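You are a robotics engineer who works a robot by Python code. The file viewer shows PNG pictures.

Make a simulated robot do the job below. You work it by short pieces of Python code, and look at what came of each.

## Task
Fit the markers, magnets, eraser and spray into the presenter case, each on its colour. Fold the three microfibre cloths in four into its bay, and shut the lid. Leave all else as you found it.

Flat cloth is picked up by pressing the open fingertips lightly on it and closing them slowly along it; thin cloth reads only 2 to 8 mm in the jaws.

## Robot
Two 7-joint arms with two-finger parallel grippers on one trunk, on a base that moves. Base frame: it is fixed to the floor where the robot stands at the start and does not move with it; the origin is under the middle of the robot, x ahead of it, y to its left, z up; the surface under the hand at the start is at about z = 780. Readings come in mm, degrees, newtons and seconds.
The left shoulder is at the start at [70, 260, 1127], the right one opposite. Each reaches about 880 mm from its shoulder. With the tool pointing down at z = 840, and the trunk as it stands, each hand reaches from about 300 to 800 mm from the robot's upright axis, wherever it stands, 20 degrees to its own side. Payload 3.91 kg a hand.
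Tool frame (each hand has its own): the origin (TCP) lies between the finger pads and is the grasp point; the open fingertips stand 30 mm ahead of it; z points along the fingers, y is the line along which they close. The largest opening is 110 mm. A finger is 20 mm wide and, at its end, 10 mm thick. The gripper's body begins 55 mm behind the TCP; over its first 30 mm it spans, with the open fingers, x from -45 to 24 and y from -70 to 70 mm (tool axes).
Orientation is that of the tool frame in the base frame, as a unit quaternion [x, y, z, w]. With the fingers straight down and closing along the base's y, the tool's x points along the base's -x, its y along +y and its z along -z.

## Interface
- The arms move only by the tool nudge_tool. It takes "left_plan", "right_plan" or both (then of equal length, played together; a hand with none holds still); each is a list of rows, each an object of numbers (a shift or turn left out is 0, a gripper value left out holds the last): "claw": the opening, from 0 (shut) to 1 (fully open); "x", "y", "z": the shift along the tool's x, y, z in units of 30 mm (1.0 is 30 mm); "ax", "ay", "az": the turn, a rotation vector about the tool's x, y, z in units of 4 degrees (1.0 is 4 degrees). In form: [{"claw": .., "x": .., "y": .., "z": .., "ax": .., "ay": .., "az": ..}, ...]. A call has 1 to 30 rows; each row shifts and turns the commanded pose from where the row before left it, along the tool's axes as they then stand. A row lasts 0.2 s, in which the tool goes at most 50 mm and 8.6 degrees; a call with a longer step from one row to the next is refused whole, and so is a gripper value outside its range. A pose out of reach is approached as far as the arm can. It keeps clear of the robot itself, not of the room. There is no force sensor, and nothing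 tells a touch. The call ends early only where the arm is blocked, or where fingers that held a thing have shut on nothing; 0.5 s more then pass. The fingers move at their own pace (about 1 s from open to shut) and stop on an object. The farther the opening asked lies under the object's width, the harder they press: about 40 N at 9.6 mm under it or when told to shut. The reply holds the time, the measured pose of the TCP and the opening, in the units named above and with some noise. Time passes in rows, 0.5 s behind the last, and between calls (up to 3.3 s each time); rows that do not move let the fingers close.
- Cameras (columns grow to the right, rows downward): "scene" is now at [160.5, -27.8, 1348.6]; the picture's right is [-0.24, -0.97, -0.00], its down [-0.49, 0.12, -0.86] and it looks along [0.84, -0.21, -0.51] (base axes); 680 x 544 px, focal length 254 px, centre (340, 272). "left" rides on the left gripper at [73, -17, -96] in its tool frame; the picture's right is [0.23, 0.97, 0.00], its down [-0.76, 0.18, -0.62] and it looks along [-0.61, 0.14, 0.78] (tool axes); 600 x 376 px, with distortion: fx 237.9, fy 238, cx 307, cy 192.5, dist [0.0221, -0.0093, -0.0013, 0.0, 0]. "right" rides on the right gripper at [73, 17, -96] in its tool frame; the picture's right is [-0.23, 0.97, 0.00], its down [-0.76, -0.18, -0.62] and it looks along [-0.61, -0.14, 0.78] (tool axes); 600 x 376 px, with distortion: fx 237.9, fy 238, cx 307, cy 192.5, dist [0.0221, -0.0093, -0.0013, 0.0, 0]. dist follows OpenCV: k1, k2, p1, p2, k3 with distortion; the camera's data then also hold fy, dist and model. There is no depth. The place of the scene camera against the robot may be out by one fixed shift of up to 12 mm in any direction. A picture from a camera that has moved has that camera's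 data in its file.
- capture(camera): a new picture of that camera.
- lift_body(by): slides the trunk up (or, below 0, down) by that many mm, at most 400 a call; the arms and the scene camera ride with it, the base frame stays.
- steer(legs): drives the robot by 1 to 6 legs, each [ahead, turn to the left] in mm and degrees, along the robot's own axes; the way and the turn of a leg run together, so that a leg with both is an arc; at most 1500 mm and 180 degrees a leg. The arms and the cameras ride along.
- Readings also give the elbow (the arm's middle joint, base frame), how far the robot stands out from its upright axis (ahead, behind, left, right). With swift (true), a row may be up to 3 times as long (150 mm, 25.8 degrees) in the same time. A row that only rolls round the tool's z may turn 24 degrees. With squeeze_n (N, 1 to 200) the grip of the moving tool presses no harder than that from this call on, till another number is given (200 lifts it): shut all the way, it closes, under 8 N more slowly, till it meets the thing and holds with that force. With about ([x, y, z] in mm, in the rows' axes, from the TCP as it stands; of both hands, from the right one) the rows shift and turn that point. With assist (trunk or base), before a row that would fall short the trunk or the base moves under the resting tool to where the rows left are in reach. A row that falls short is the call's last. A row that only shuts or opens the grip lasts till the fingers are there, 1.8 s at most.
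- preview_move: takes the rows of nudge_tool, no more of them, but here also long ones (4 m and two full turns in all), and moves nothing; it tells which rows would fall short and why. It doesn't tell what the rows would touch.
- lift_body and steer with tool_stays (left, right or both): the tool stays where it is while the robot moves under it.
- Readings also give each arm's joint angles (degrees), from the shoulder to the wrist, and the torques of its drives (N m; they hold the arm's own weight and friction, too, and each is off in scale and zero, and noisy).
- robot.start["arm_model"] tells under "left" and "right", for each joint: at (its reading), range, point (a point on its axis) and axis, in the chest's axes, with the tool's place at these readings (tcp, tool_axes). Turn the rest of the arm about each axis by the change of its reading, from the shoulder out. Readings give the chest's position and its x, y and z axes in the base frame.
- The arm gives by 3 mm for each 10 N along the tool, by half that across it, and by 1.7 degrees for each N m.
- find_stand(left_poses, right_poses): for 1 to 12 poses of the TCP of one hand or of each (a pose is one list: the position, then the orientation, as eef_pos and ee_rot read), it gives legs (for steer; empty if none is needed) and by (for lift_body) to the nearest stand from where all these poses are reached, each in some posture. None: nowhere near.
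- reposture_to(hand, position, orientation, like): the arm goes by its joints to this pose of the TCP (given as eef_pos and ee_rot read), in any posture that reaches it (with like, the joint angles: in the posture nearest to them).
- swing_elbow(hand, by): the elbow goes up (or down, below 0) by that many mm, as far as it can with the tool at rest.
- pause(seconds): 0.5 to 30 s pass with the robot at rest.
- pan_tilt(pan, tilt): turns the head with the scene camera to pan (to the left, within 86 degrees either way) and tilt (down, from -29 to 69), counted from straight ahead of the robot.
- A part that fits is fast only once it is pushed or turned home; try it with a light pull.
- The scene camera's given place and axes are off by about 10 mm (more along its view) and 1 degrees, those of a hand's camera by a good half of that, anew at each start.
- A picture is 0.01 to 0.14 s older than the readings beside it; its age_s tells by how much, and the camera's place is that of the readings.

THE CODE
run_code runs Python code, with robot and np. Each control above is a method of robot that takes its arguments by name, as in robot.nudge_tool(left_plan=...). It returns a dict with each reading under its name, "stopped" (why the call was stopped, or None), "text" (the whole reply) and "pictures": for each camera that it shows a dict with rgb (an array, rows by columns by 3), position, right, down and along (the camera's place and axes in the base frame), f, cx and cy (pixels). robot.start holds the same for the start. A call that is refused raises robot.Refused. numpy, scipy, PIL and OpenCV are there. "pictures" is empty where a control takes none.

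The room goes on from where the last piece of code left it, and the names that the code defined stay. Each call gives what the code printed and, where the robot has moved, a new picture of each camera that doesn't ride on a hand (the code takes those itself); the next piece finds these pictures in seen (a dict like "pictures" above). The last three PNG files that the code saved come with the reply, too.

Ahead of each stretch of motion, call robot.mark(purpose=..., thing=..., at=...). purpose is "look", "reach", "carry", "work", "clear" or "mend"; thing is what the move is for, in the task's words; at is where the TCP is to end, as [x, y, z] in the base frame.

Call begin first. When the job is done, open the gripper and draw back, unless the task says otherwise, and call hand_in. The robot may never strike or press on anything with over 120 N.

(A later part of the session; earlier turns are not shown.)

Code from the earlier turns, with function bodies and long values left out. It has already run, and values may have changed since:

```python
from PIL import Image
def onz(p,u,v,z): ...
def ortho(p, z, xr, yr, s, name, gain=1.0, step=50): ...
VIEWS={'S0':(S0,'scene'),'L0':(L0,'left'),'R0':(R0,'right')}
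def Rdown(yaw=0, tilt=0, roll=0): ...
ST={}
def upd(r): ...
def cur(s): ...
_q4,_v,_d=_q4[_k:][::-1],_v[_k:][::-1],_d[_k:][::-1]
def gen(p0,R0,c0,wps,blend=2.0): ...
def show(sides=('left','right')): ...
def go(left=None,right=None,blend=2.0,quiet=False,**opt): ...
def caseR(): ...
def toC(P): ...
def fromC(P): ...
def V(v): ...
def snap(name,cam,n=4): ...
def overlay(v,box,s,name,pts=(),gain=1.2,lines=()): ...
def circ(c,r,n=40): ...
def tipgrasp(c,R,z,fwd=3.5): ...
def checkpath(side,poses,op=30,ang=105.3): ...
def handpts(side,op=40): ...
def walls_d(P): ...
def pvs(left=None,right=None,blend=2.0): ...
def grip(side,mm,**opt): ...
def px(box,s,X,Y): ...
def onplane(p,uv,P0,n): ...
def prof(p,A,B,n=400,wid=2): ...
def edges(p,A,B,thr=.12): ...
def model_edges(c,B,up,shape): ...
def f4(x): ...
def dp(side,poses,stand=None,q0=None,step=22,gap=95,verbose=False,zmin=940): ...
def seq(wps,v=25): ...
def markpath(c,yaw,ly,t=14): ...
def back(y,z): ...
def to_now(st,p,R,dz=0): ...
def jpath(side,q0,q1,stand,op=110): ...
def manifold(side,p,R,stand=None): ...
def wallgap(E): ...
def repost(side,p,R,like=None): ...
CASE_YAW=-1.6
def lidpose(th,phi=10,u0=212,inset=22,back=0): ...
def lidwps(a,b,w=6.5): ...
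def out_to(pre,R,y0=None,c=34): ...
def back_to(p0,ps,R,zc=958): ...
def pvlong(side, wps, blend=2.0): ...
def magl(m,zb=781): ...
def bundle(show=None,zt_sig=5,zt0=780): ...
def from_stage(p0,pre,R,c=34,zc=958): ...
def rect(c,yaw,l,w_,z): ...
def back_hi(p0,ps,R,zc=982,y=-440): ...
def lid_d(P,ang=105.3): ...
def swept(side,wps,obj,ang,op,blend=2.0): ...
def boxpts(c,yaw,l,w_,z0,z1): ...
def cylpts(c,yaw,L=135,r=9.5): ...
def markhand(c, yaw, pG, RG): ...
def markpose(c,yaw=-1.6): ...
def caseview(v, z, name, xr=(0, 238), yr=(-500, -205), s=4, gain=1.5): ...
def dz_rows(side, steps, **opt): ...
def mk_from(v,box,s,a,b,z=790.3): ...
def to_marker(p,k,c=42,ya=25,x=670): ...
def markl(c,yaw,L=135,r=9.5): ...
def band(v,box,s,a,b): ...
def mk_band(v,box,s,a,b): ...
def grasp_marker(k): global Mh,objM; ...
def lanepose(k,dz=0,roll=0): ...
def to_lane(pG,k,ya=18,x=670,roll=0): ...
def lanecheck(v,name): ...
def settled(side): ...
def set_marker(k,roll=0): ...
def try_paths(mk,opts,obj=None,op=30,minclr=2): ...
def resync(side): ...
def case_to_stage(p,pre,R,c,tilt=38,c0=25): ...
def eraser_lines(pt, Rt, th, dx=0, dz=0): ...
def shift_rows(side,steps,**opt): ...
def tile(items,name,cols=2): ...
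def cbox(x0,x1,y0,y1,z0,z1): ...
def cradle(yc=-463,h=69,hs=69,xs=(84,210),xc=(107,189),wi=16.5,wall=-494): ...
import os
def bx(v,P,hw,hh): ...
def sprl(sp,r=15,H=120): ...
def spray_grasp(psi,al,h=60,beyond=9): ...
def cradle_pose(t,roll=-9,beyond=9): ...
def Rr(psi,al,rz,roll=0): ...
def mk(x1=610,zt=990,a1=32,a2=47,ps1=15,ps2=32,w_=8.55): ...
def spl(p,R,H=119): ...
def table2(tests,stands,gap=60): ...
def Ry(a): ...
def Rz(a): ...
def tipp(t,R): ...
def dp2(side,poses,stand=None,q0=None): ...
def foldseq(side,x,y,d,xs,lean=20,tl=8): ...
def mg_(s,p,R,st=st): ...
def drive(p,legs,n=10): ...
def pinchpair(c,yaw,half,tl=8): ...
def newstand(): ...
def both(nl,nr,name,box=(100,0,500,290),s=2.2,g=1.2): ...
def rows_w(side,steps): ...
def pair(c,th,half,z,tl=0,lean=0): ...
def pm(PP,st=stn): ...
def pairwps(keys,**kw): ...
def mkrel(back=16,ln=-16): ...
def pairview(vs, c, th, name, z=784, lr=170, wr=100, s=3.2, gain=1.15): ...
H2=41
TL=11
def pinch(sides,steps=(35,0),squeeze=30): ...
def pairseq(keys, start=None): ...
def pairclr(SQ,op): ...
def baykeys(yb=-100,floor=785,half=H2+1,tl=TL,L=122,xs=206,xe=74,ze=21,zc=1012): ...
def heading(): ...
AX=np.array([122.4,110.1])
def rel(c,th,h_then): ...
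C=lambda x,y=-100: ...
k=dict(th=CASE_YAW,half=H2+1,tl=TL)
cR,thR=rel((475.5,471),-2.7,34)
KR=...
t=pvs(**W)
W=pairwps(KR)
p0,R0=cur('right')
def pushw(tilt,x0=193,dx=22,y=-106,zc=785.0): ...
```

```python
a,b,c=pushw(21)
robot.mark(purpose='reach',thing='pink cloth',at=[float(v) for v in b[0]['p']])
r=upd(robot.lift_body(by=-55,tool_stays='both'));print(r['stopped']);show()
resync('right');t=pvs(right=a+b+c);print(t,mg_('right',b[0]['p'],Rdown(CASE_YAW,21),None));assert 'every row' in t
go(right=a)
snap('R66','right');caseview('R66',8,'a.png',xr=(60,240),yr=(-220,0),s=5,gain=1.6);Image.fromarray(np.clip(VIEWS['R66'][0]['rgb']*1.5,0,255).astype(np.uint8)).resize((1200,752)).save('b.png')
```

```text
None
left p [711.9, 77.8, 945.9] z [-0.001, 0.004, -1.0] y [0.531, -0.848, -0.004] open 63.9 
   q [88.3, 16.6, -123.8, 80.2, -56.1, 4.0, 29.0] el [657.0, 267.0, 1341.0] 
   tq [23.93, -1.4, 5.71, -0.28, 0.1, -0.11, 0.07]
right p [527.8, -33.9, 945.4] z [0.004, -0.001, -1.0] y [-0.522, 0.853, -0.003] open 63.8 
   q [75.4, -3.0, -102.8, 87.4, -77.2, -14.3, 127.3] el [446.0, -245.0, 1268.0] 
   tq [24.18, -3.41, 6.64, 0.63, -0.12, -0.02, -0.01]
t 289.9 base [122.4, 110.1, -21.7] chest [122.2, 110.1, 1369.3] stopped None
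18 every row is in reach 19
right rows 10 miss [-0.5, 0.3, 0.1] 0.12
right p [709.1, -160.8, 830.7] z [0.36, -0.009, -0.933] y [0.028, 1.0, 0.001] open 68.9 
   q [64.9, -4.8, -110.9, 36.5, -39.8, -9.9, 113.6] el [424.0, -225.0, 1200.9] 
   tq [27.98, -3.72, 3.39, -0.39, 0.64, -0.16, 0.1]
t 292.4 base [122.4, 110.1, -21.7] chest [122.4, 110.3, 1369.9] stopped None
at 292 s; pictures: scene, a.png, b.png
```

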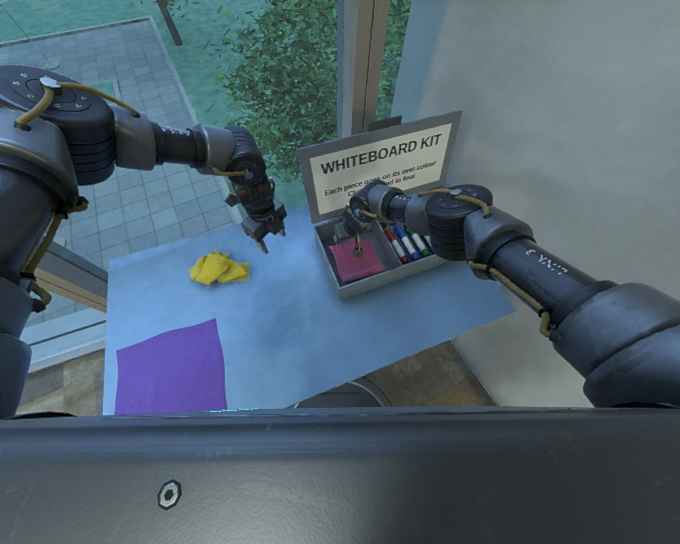

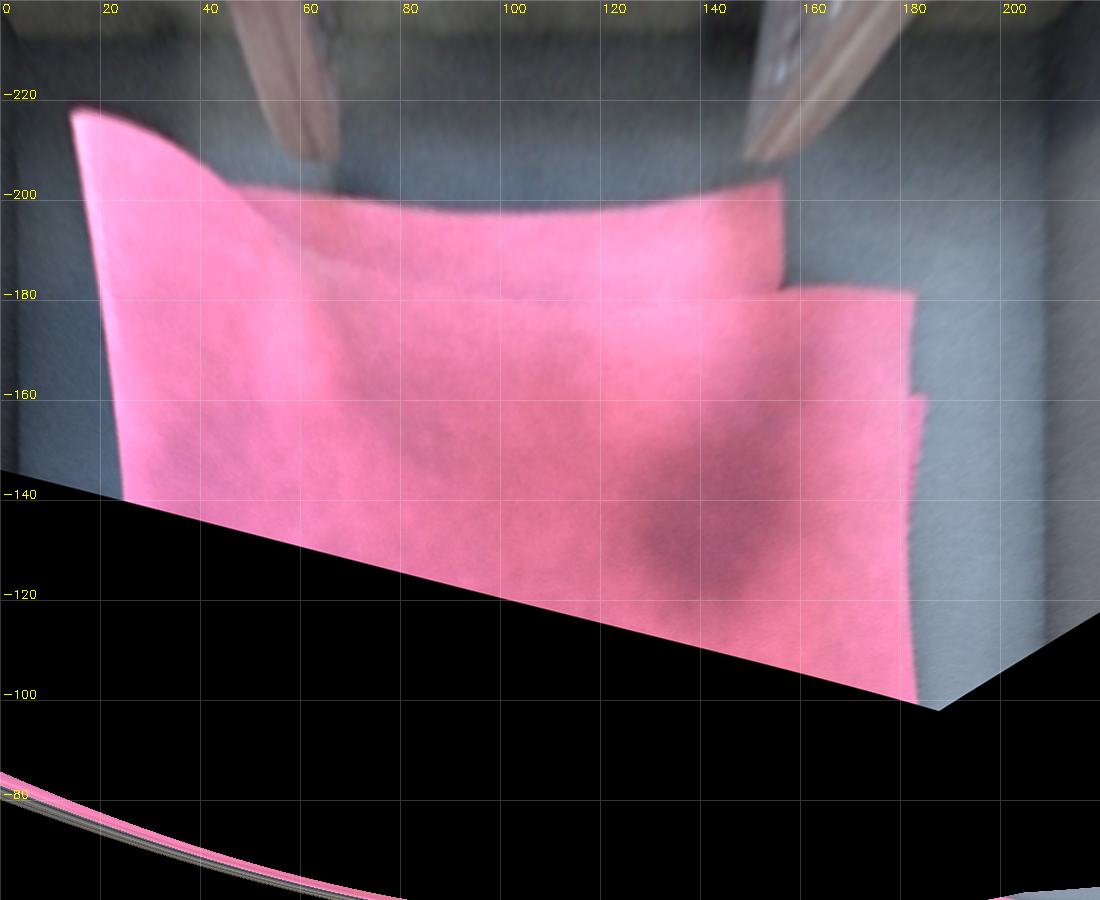

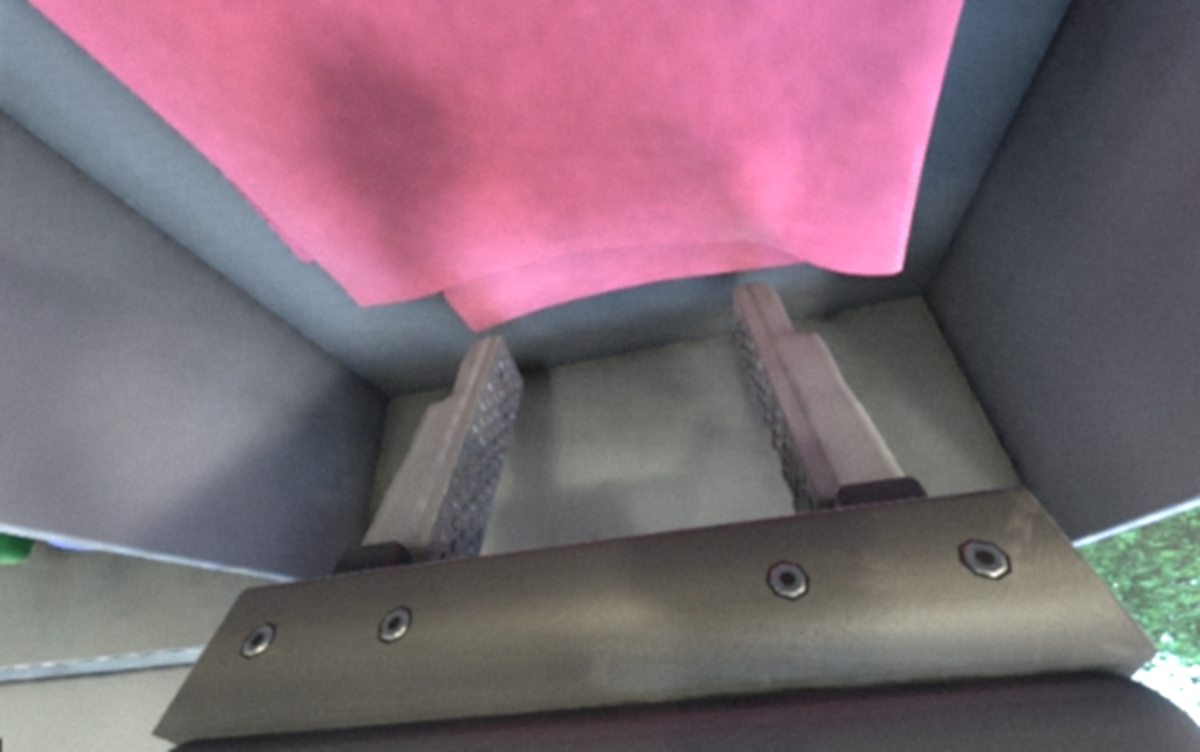

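```python
resync('right');a,b,c=pushw(21,x0=192,dx=23,zc=784.0)
robot.mark(purpose='work',thing='pink cloth',at=[float(v) for v in b[-1]['p']])
go(right=b)
p,R=settled('right');print('low edge z',(p+R.apply([10,0,30]))[2],toC(p+R.apply([10,0,30])))
snap('R67','right');caseview('R67',8,'a.png',xr=(60,240),yr=(-220,0),s=5,gain=1.6)
snap('S22','scene');caseview('S22',12,'b.png',xr=(-40,260),yr=(-260,40),s=3)
```

```text
right rows 9 miss [3.0, 0.0, 3.1] 0.79
right p [688.6, -160.4, 818.7] z [0.367, -0.017, -0.93] y [0.022, 1.0, -0.01] open 68.9 
   q [63.8, -1.1, -110.3, 44.5, -38.6, -15.5, 114.6] el [415.0, -248.0, 1193.0] 
   tq [18.7, -2.01, 2.35, 0.7, -1.53, 0.75, 0.4]
t 294.6 base [122.4, 110.1, -21.7] chest [122.2, 110.5, 1369.9] stopped None
low edge z 787.1519975720647 [ 172.65945373 -106.27473027    7.15199757]
at 295 s; pictures: scene, a.png, b.png
```

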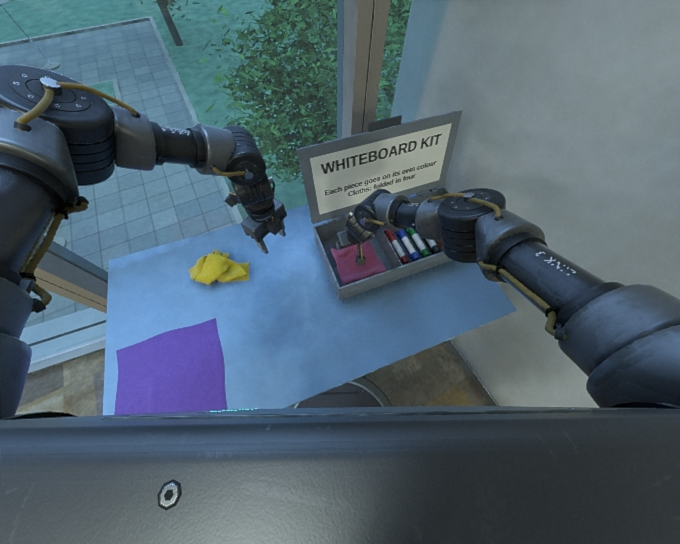

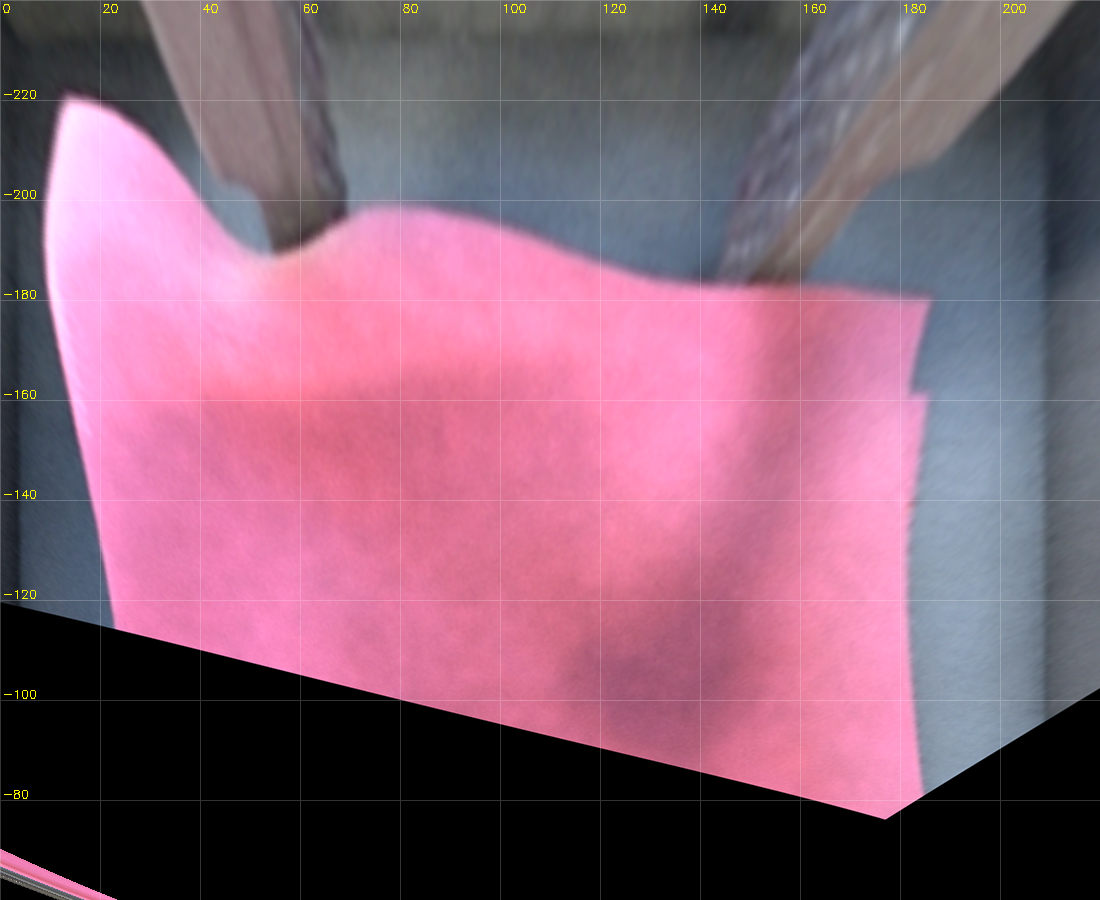

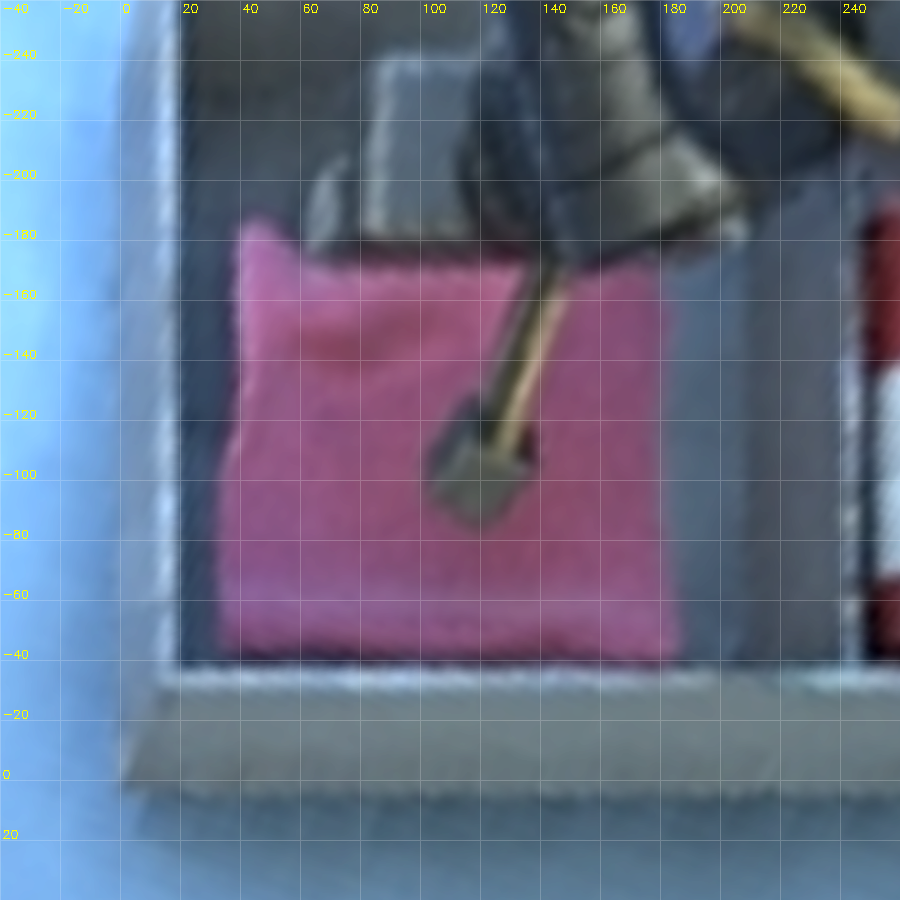

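```python
resync('right');p0,R0=cur('right');PR=pair(cR,thR,108,915)['right']
w=[dict(p=p0+[2,0,8],v=6),dict(p=p0+[4,0,40],v=20),dict(p=(650,-140,945),R=Rdown(10,15)),dict(p=PR[0],R=PR[1],c=64)]
t=pvs(right=w);print(t,pairclr({'right':gen(p0,R0,69,w)},70));assert 'every row' in t
robot.mark(purpose='clear',thing='pink cloth',at=[float(v) for v in PR[0]])
go(right=w)
snap('R68','right');caseview('R68',9,'a.png',xr=(0,240),yr=(-220,0),s=4,gain=1.6)
snap('S23','scene');caseview('S23',12,'b.png',xr=(-40,260),yr=(-260,40),s=3)
```

```text
11 every row is in reach {'right': [50.4, 21.7]}
right rows 11 miss [-1.1, -0.8, -0.8] 0.9
right p [526.3, -35.9, 944.2] z [-0.008, 0.012, -1.0] y [-0.518, 0.855, 0.015] open 63.9 
   q [79.0, -3.4, -108.9, 88.7, -71.1, -9.9, 129.2] el [451.0, -245.0, 1288.0] 
   tq [24.15, -2.51, 7.55, 0.45, -0.27, 0.1, 0.12]
t 297.2 base [122.4, 110.1, -21.7] chest [122.4, 110.2, 1369.7] stopped None
at 297 s; pictures: scene, a.png, b.png
```

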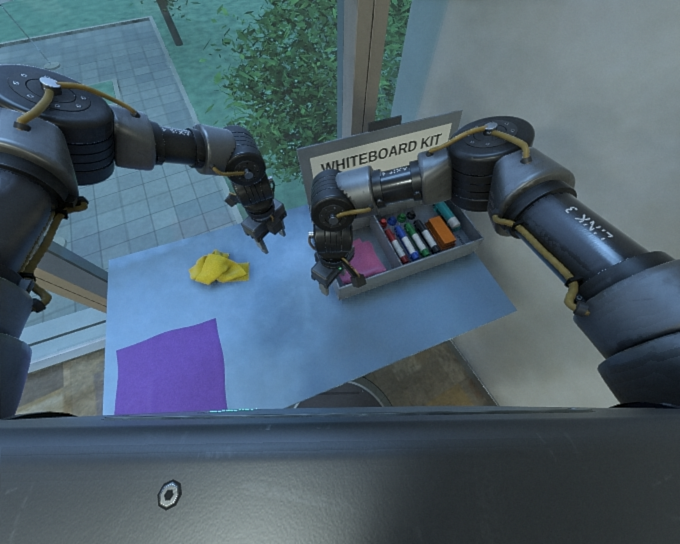

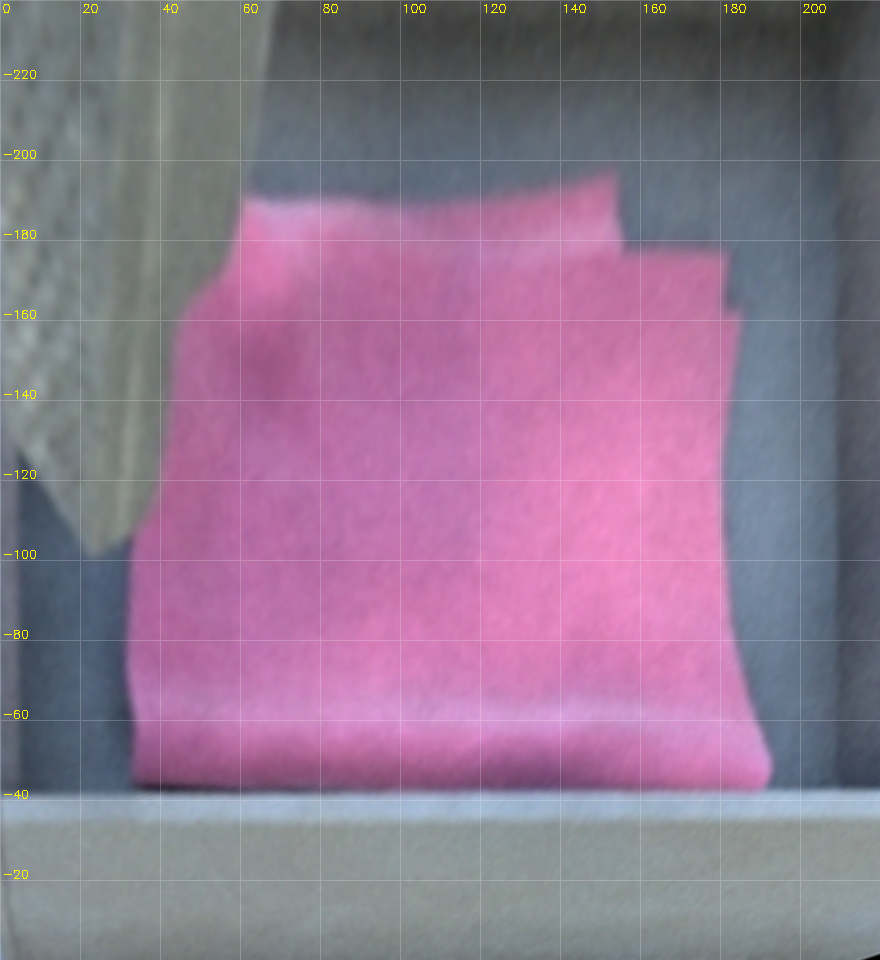

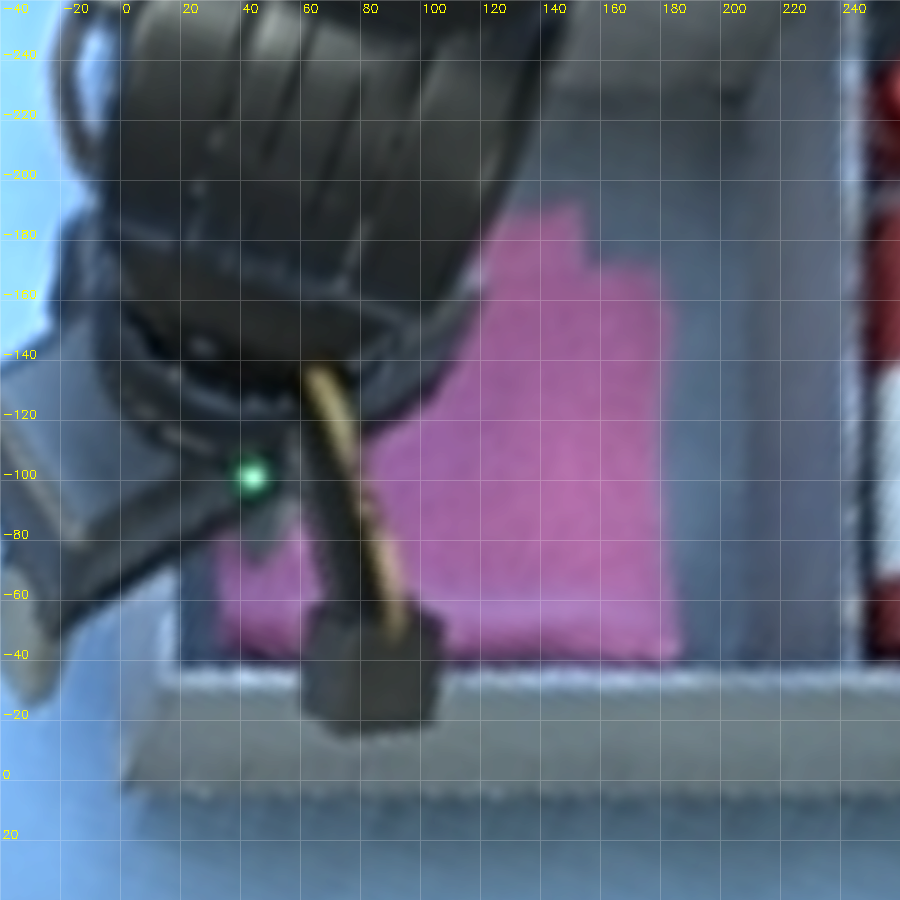

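```python
print([onz(V('R55'),*u,20).round() for u in((562,100),(545,178),(528,216))])
P=pair((475.5,471),-2.7,108,781)
robot.mark(purpose='reach',thing='purple cloth',at=[float(v) for v in P['right'][0]])
r=upd(robot.steer(legs=[[0,34-heading()]]));print(r['stopped']);newstand();show()
snap('S24','scene');ortho(V('S24'),782.5,(270,900),(0,700),1.5,'a.png')
snap('L30','left');snap('R69','right');pairview(['L30','R69'],(475.5,471),-2.7,'b.png',z=781.5,lr=170,wr=165,s=2)
```

```text
[array([-547.,  766.,   20.]), array([-679., 1318.,   20.]), array([-721., 1728.,   20.])]
None
stand (123.0, 109.5, np.float64(34.104832523909955))
left p [480.2, 578.8, 945.7] z [-0.006, 0.0, -1.0] y [0.999, -0.037, -0.006] open 63.9 
   q [88.2, 16.6, -123.7, 80.3, -56.1, 3.9, 29.1] el [293.0, 641.0, 1341.0] 
   tq [24.23, -1.31, 5.63, -0.63, -0.01, 0.04, 0.06]
right p [470.4, 362.2, 944.4] z [-0.016, 0.002, -1.0] y [-0.999, 0.052, 0.016] open 63.9 
   q [79.0, -3.4, -108.8, 88.7, -71.1, -9.9, 129.2] el [601.0, 183.0, 1288.0] 
   tq [24.28, -2.46, 7.48, 0.68, -0.02, 0.04, -0.01]
t 300.2 base [122.6, 107.4, 34.0] chest [123.0, 109.5, 1369.7] stopped None
at 300 s; pictures: scene, a.png, b.png
```

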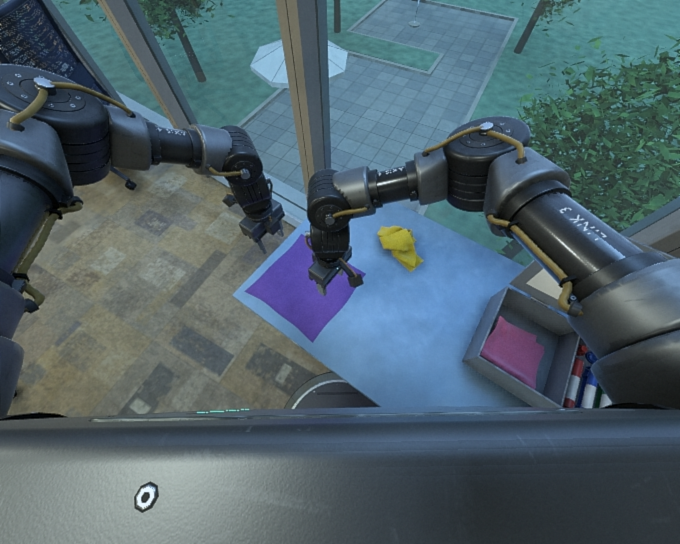

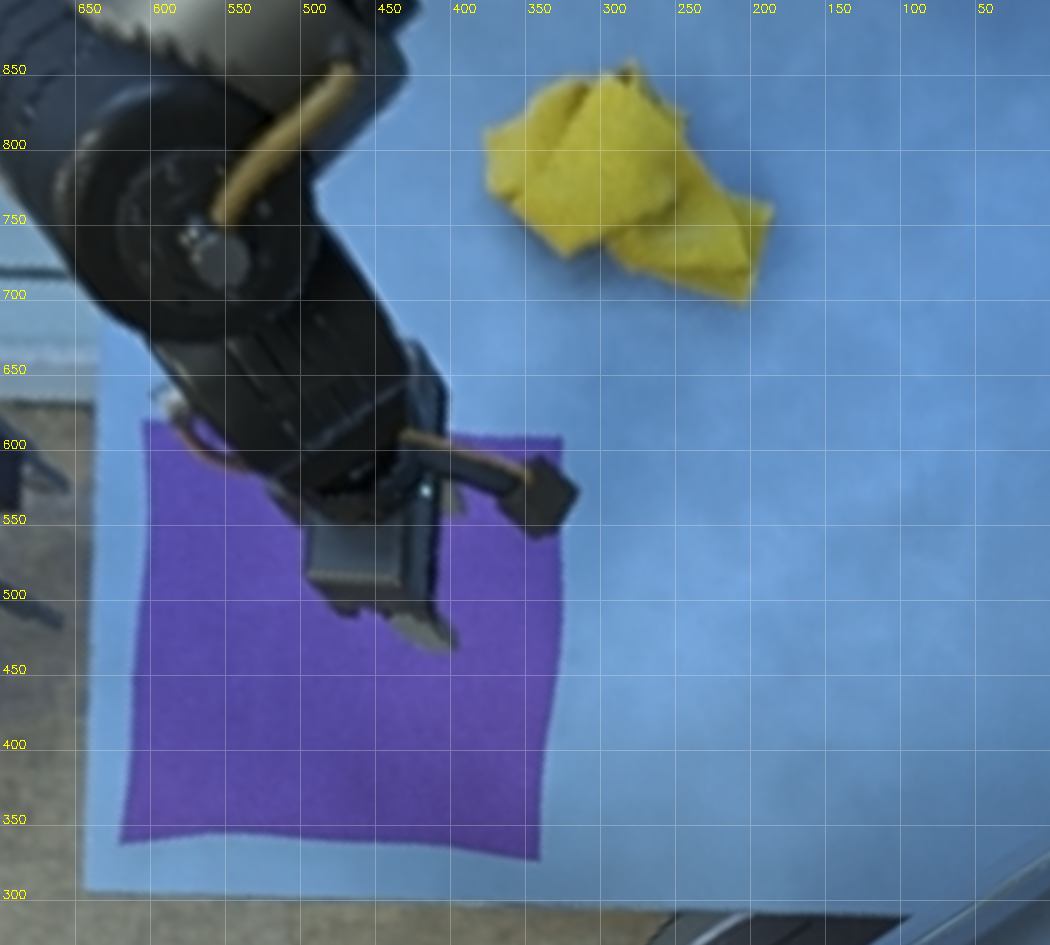

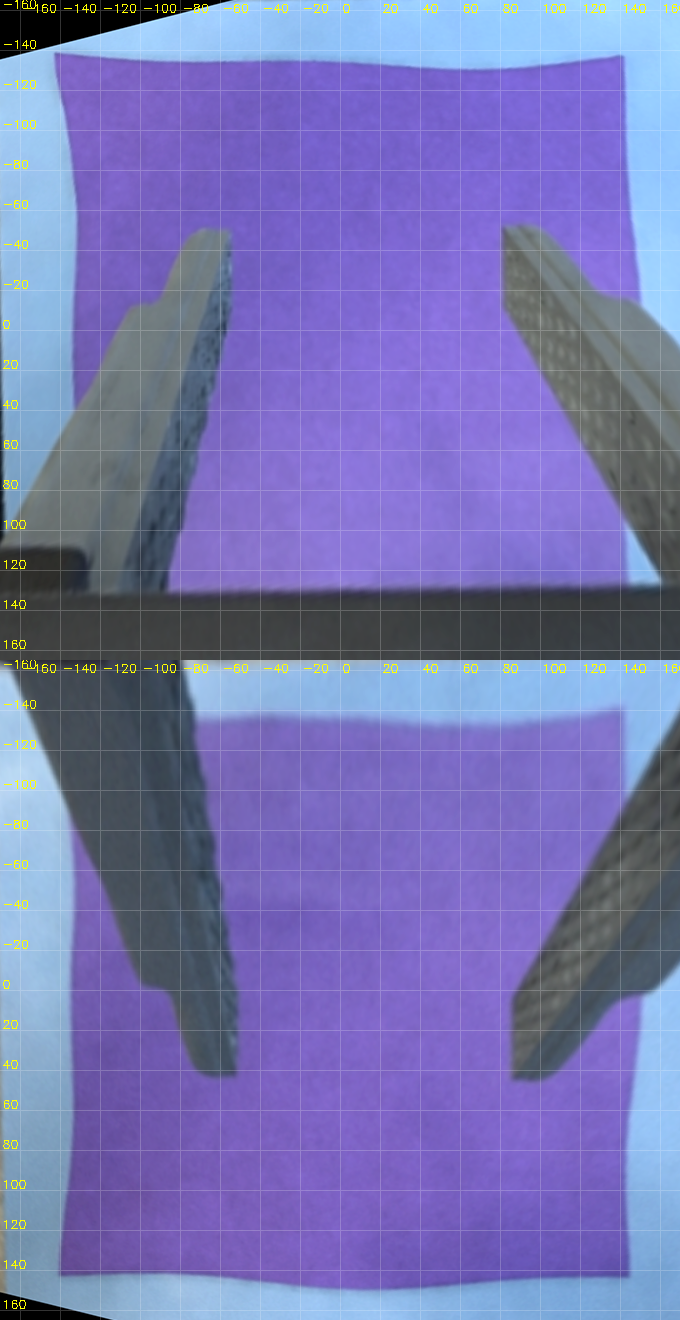

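```python
for s in('left','right'): resync(s)
th1=-2.5;U1=Rz(th1).apply([1,0,0])[:2];V1=-Rz(th1).apply([0,1,0])[:2];c1=np.array([475.5,471])+6*U1+2.5*V1
W=pairwps([dict(c=c1,th=th1,half=108,z=803,claw=54,v=42),dict(c=c1,th=th1,half=108,z=778.2,v=10)]);t=pvs(**W);print(t);assert 'every row' in t
go(**W)
for s in('left','right'): p,R=settled(s);print(s,'tip',(p+30*R.as_matrix()[:,2]).round(1))
robot.mark(purpose='work',thing='purple cloth',at=[float(v) for v in W['right'][-1]['p']])
pinch(['left','right'],steps=(27,0))
snap('L31','left');snap('R70','right');pairview(['L31','R70'],c1,th1,'b.png',z=781.5,lr=150,wr=165,s=2)
```

```text
8 every row is in reach
left rows 8 miss [-0.5, 1.2, 3.1] 0.19
right rows 8 miss [0.4, 0.6, 3.3] 0.3
left p [485.6, 577.3, 811.3] z [0.0, 0.003, -1.0] y [0.999, -0.045, -0.0] open 53.9 
   q [71.0, 8.7, -125.5, 54.5, -48.1, 4.4, 16.9] el [307.0, 589.0, 1230.0] 
   tq [19.99, -1.94, 3.43, -0.27, 0.35, 0.06, -0.01]
right p [477.1, 360.9, 811.5] z [0.003, -0.0, -1.0] y [-0.999, 0.048, -0.003] open 54.1 
   q [65.7, -7.3, -118.4, 66.6, -58.0, -12.8, 113.2] el [560.0, 182.0, 1204.0] 
   tq [18.84, -5.06, 3.23, 0.33, 0.04, 0.09, 0.0]
t 302.1 base [122.5, 107.4, 34.0] chest [121.0, 108.8, 1370.1] stopped None
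left tip [485.8 576.4 781.2]
right tip [476.5 360.2 781.5]
pinch {'left': (2.7, [485.9, 577.3, 811.3]), 'right': (2.4, [476.9, 361.6, 811.6])} None 2.6
at 305 s; pictures: scene, b.png
```

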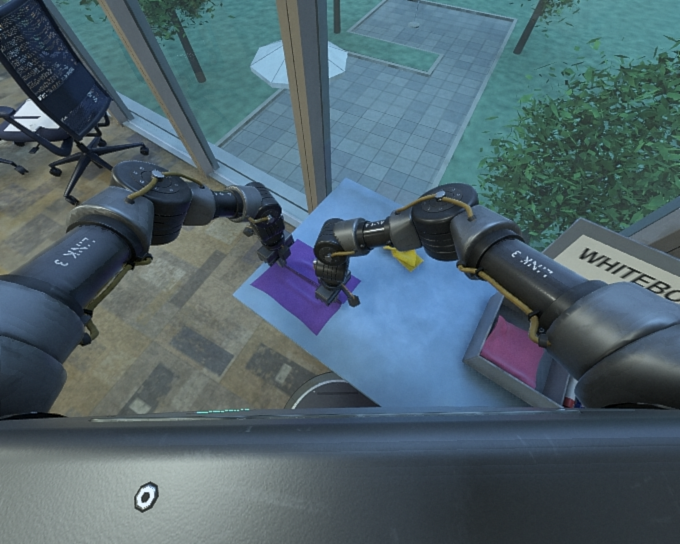

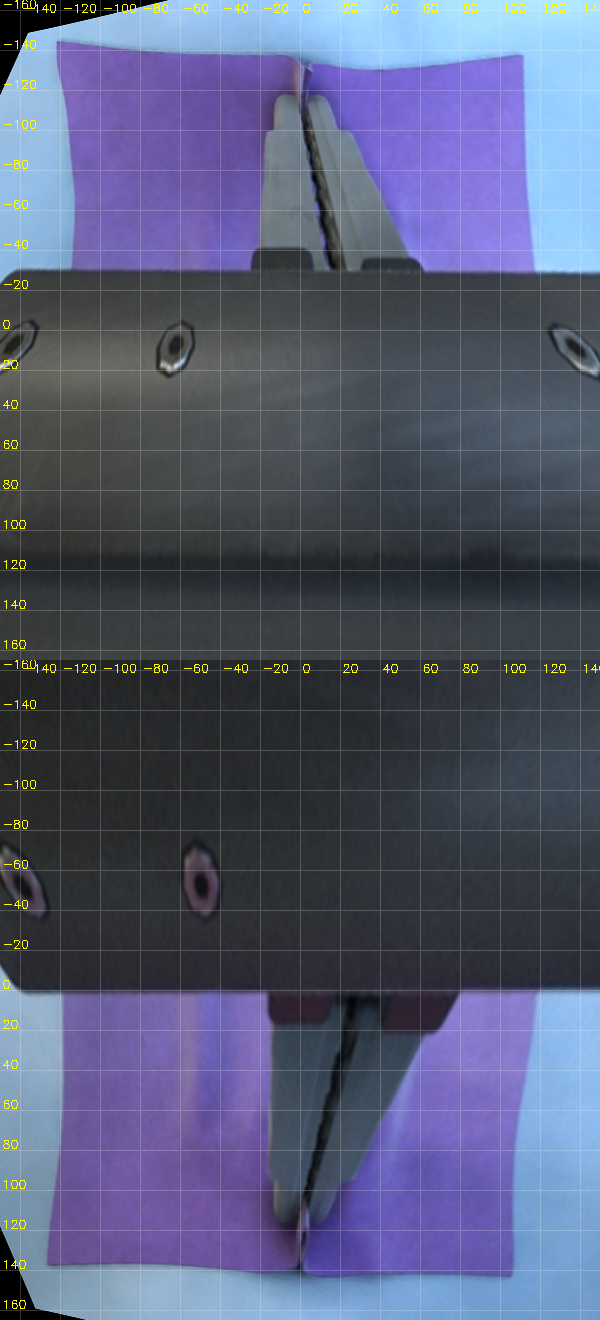

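```python
for s in('left','right'): resync(s)
TH=-11;d=Rz(TH).apply([1,0,0])[:2];H=109.5
def fold1keys(c0,th0,cS,TH,L=126,ln=-22,H=109.5):
    d=Rz(TH).apply([1,0,0])[:2];z0=781
    K1=[dict(c=c0,th=th0,half=H-1,z=855,v=22),dict(c=c0+.15*(cS+62*d-c0),th=th0+.15*(TH-th0),half=H,z=z0+L+8,tl=2,v=24),dict(c=cS+62*d,th=TH,half=H,z=z0+L+12,tl=6,v=26)]
    K2=[dict(c=cS+62*d,th=TH,half=H,z=z0+L+8,tl=6,n=2),dict(c=cS+22*d,th=TH,half=H,z=z0+L-22,tl=6,lean=-3,v=20),dict(c=cS-70*d,th=TH,half=H,z=800,tl=6,lean=ln*.85,v=24),dict(c=cS-88*d,th=TH,half=H,z=789,tl=6,lean=ln,v=14)]
    return K1,K2
ok=False
for r_,ln in((430,-22),(450,-22),(450,-16),(470,-16)):
    cS=AX+Rz(34.1).apply([r_,0,0])[:2];K1,K2=fold1keys(c1,th1,cS,TH,ln=ln);W=pairwps(K1+K2);t=pvs(**W);print(r_,ln,t)
    if 'every row' in t: ok=True;break
assert ok
robot.mark(purpose='work',thing='purple cloth',at=[float(v) for v in W['right'][-1]['p']])
go(**W)
both('L32','R71','a.png',box=(0,0,600,290),s=2,g=1.4)
ce=K2[-1]['c'];pairview(['L32','R71'],ce,TH,'b.png',z=782.5,lr=150,wr=165,s=2,gain=1.4)
```

```text
430 -22 25 right hand would fall short: row 25 (row 25: the arm would meet the robot's body; short by 3.0 mm and 0.0 degrees; another posture of the arm reaches the last pose)
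450 -22 25 every row is in reach
left rows 25 miss [0.0, 0.0, -2.4] 0.3
right rows 25 miss [1.3, 0.6, -2.4] 0.54
left p [419.2, 491.9, 814.3] z [0.342, -0.177, -0.923] y [0.911, -0.177, 0.372] open 2.7 
   q [66.2, 28.5, -122.4, 92.1, -22.1, -20.2, 5.9] el [202.0, 668.0, 1215.0] 
   tq [20.08, 1.95, 5.91, 1.39, 0.87, -0.59, -0.05]
right p [377.5, 271.3, 814.3] z [0.379, 0.033, -0.925] y [-0.914, 0.171, -0.368] open 2.4 
   q [57.9, -18.8, -129.5, 87.9, -83.5, -42.0, 166.8] el [482.0, 214.0, 1166.0] 
   tq [15.01, -8.81, 3.78, 2.39, -1.05, 0.31, 0.05]
t 309.9 base [122.6, 107.4, 34.0] chest [122.4, 110.0, 1369.3] stopped None
at 310 s; pictures: scene, a.png, b.png
```

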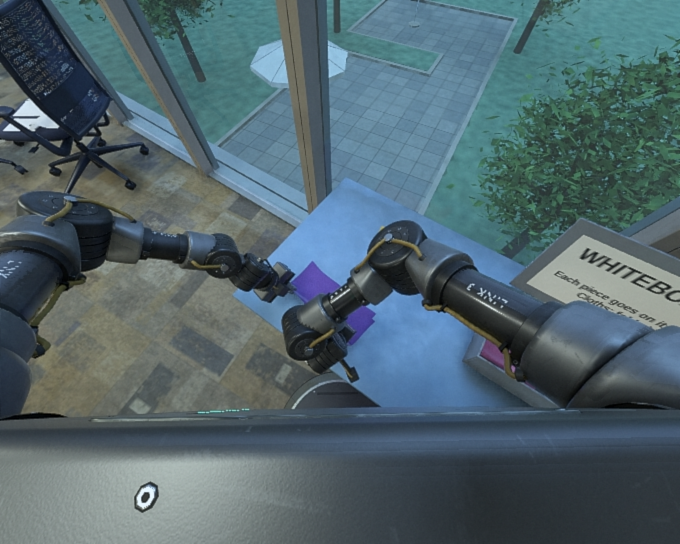

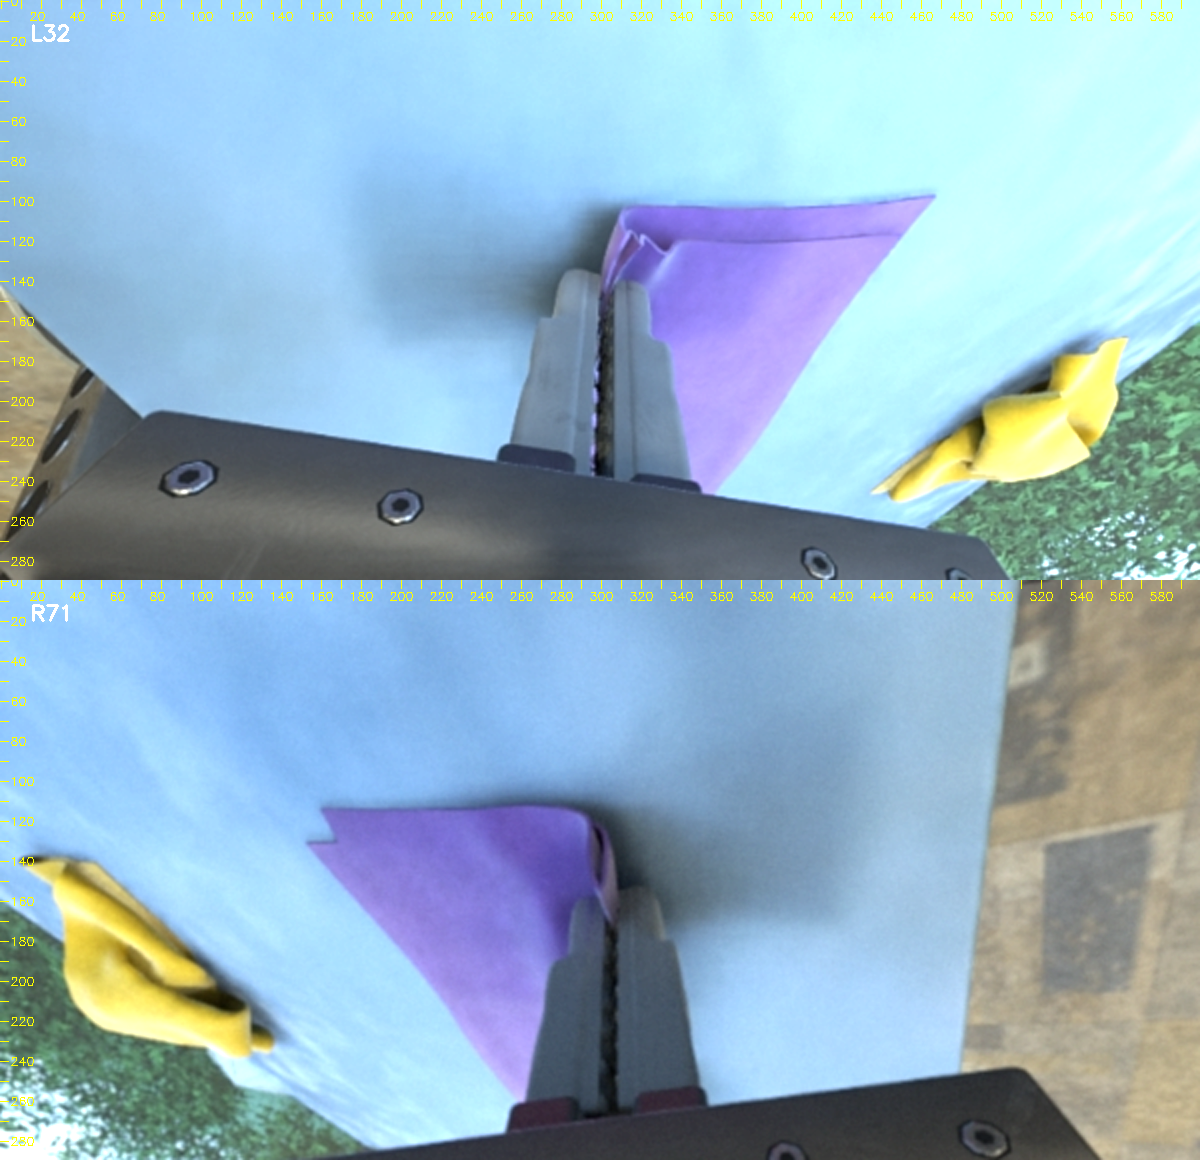

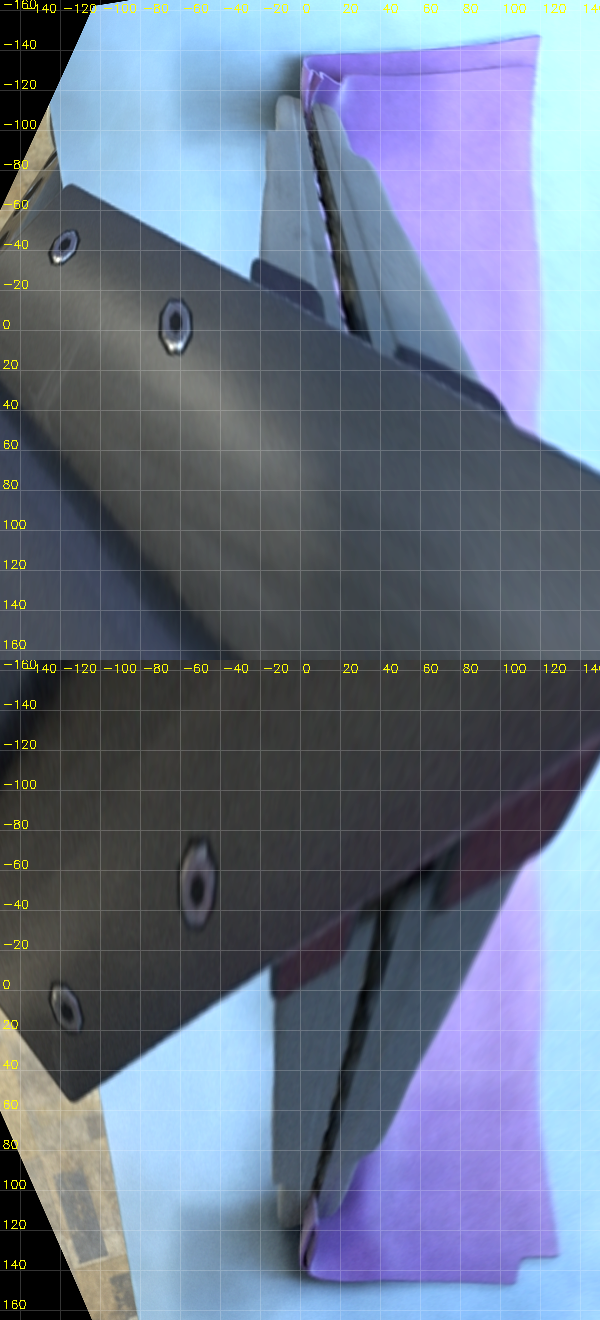

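```python
for s in('left','right'): resync(s)
show()
th2=TH+90;c2=ce+46*d
def mkrel(back=22,ln=-14,up=803):
    return [dict(c=ce-back*d,th=TH,half=H,z=up,tl=6,lean=ln,v=14),dict(c=ce-(back-4)*d,th=TH+3,half=H,z=842,tl=7,lean=ln*.6,v=26),dict(c=ce+14*d,th=TH+16,half=H,z=872,tl=10,lean=-2,claw=50,v=36),dict(c=c2,th=th2,half=72,z=880,tl=14,claw=70,v=44)]
ok=None
for o in[dict(),dict(back=18,ln=-10),dict(back=14,ln=-8,up=810),dict(back=8,ln=-8,up=815)]:
    W=pairwps(mkrel(**o));t=pvs(**W);print(o,t)
    if 'every row' in t: ok=o;break
assert ok is not None
robot.mark(purpose='clear',thing='purple cloth',at=[float(v) for v in W['right'][1]['p']])
grip(['left','right'],24)
robot.mark(purpose='reach',thing='purple cloth',at=[float(v) for v in pair(c2,th2,42,783,11)['right'][0]])
W=pairwps(mkrel(**ok));go(**W)
both('L33','R72','a.png',box=(0,0,600,290),s=2)
pairview(['L33','R72'],c2,th2,'b.png',z=783)
```

```text
left p [419.3, 490.7, 814.5] z [0.341, -0.177, -0.923] y [0.912, -0.177, 0.371] open 2.7 
   q [66.2, 28.5, -122.4, 92.1, -22.1, -20.2, 5.9] el [202.0, 668.0, 1215.0] 
   tq [20.08, 1.95, 5.91, 1.39, 0.87, -0.59, -0.05]
right p [377.2, 270.6, 814.1] z [0.38, 0.033, -0.924] y [-0.913, 0.172, -0.369] open 2.4 
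   q [57.9, -18.8, -129.5, 87.9, -83.5, -42.0, 166.8] el [482.0, 214.0, 1166.0] 
   tq [15.01, -8.81, 3.78, 2.39, -1.05, 0.31, 0.05]
t 309.9 base [122.6, 107.4, 34.0] chest [122.4, 110.0, 1369.3] stopped None
{} 18 every row is in reach
grip {'left': 23.1, 'right': 22.4} None
left rows 18 miss [-2.3, 1.5, -1.3] 0.29
right rows 18 miss [-3.9, 0.4, -4.7] 0.78
left p [373.7, 387.0, 907.8] z [0.235, -0.046, -0.971] y [0.187, 0.982, -0.001] open 69.9 
   q [68.3, 18.2, -109.7, 117.3, -64.8, -41.1, 137.7] el [264.0, 629.0, 1224.0] 
   tq [17.73, -1.3, 5.53, 3.34, 0.5, -0.2, 0.06]
right p [527.7, 355.7, 904.4] z [-0.25, 0.048, -0.967] y [-0.193, -0.981, 0.001] open 70.4 
   q [81.5, 2.6, -123.1, 78.6, -47.6, 10.2, 33.6] el [629.0, 150.0, 1297.0] 
   tq [26.7, -0.99, 6.24, -0.25, 0.14, 0.17, 0.06]
t 314.8 base [122.6, 107.4, 34.0] chest [122.4, 110.2, 1369.8] stopped None
at 315 s; pictures: scene, a.png, b.png
```

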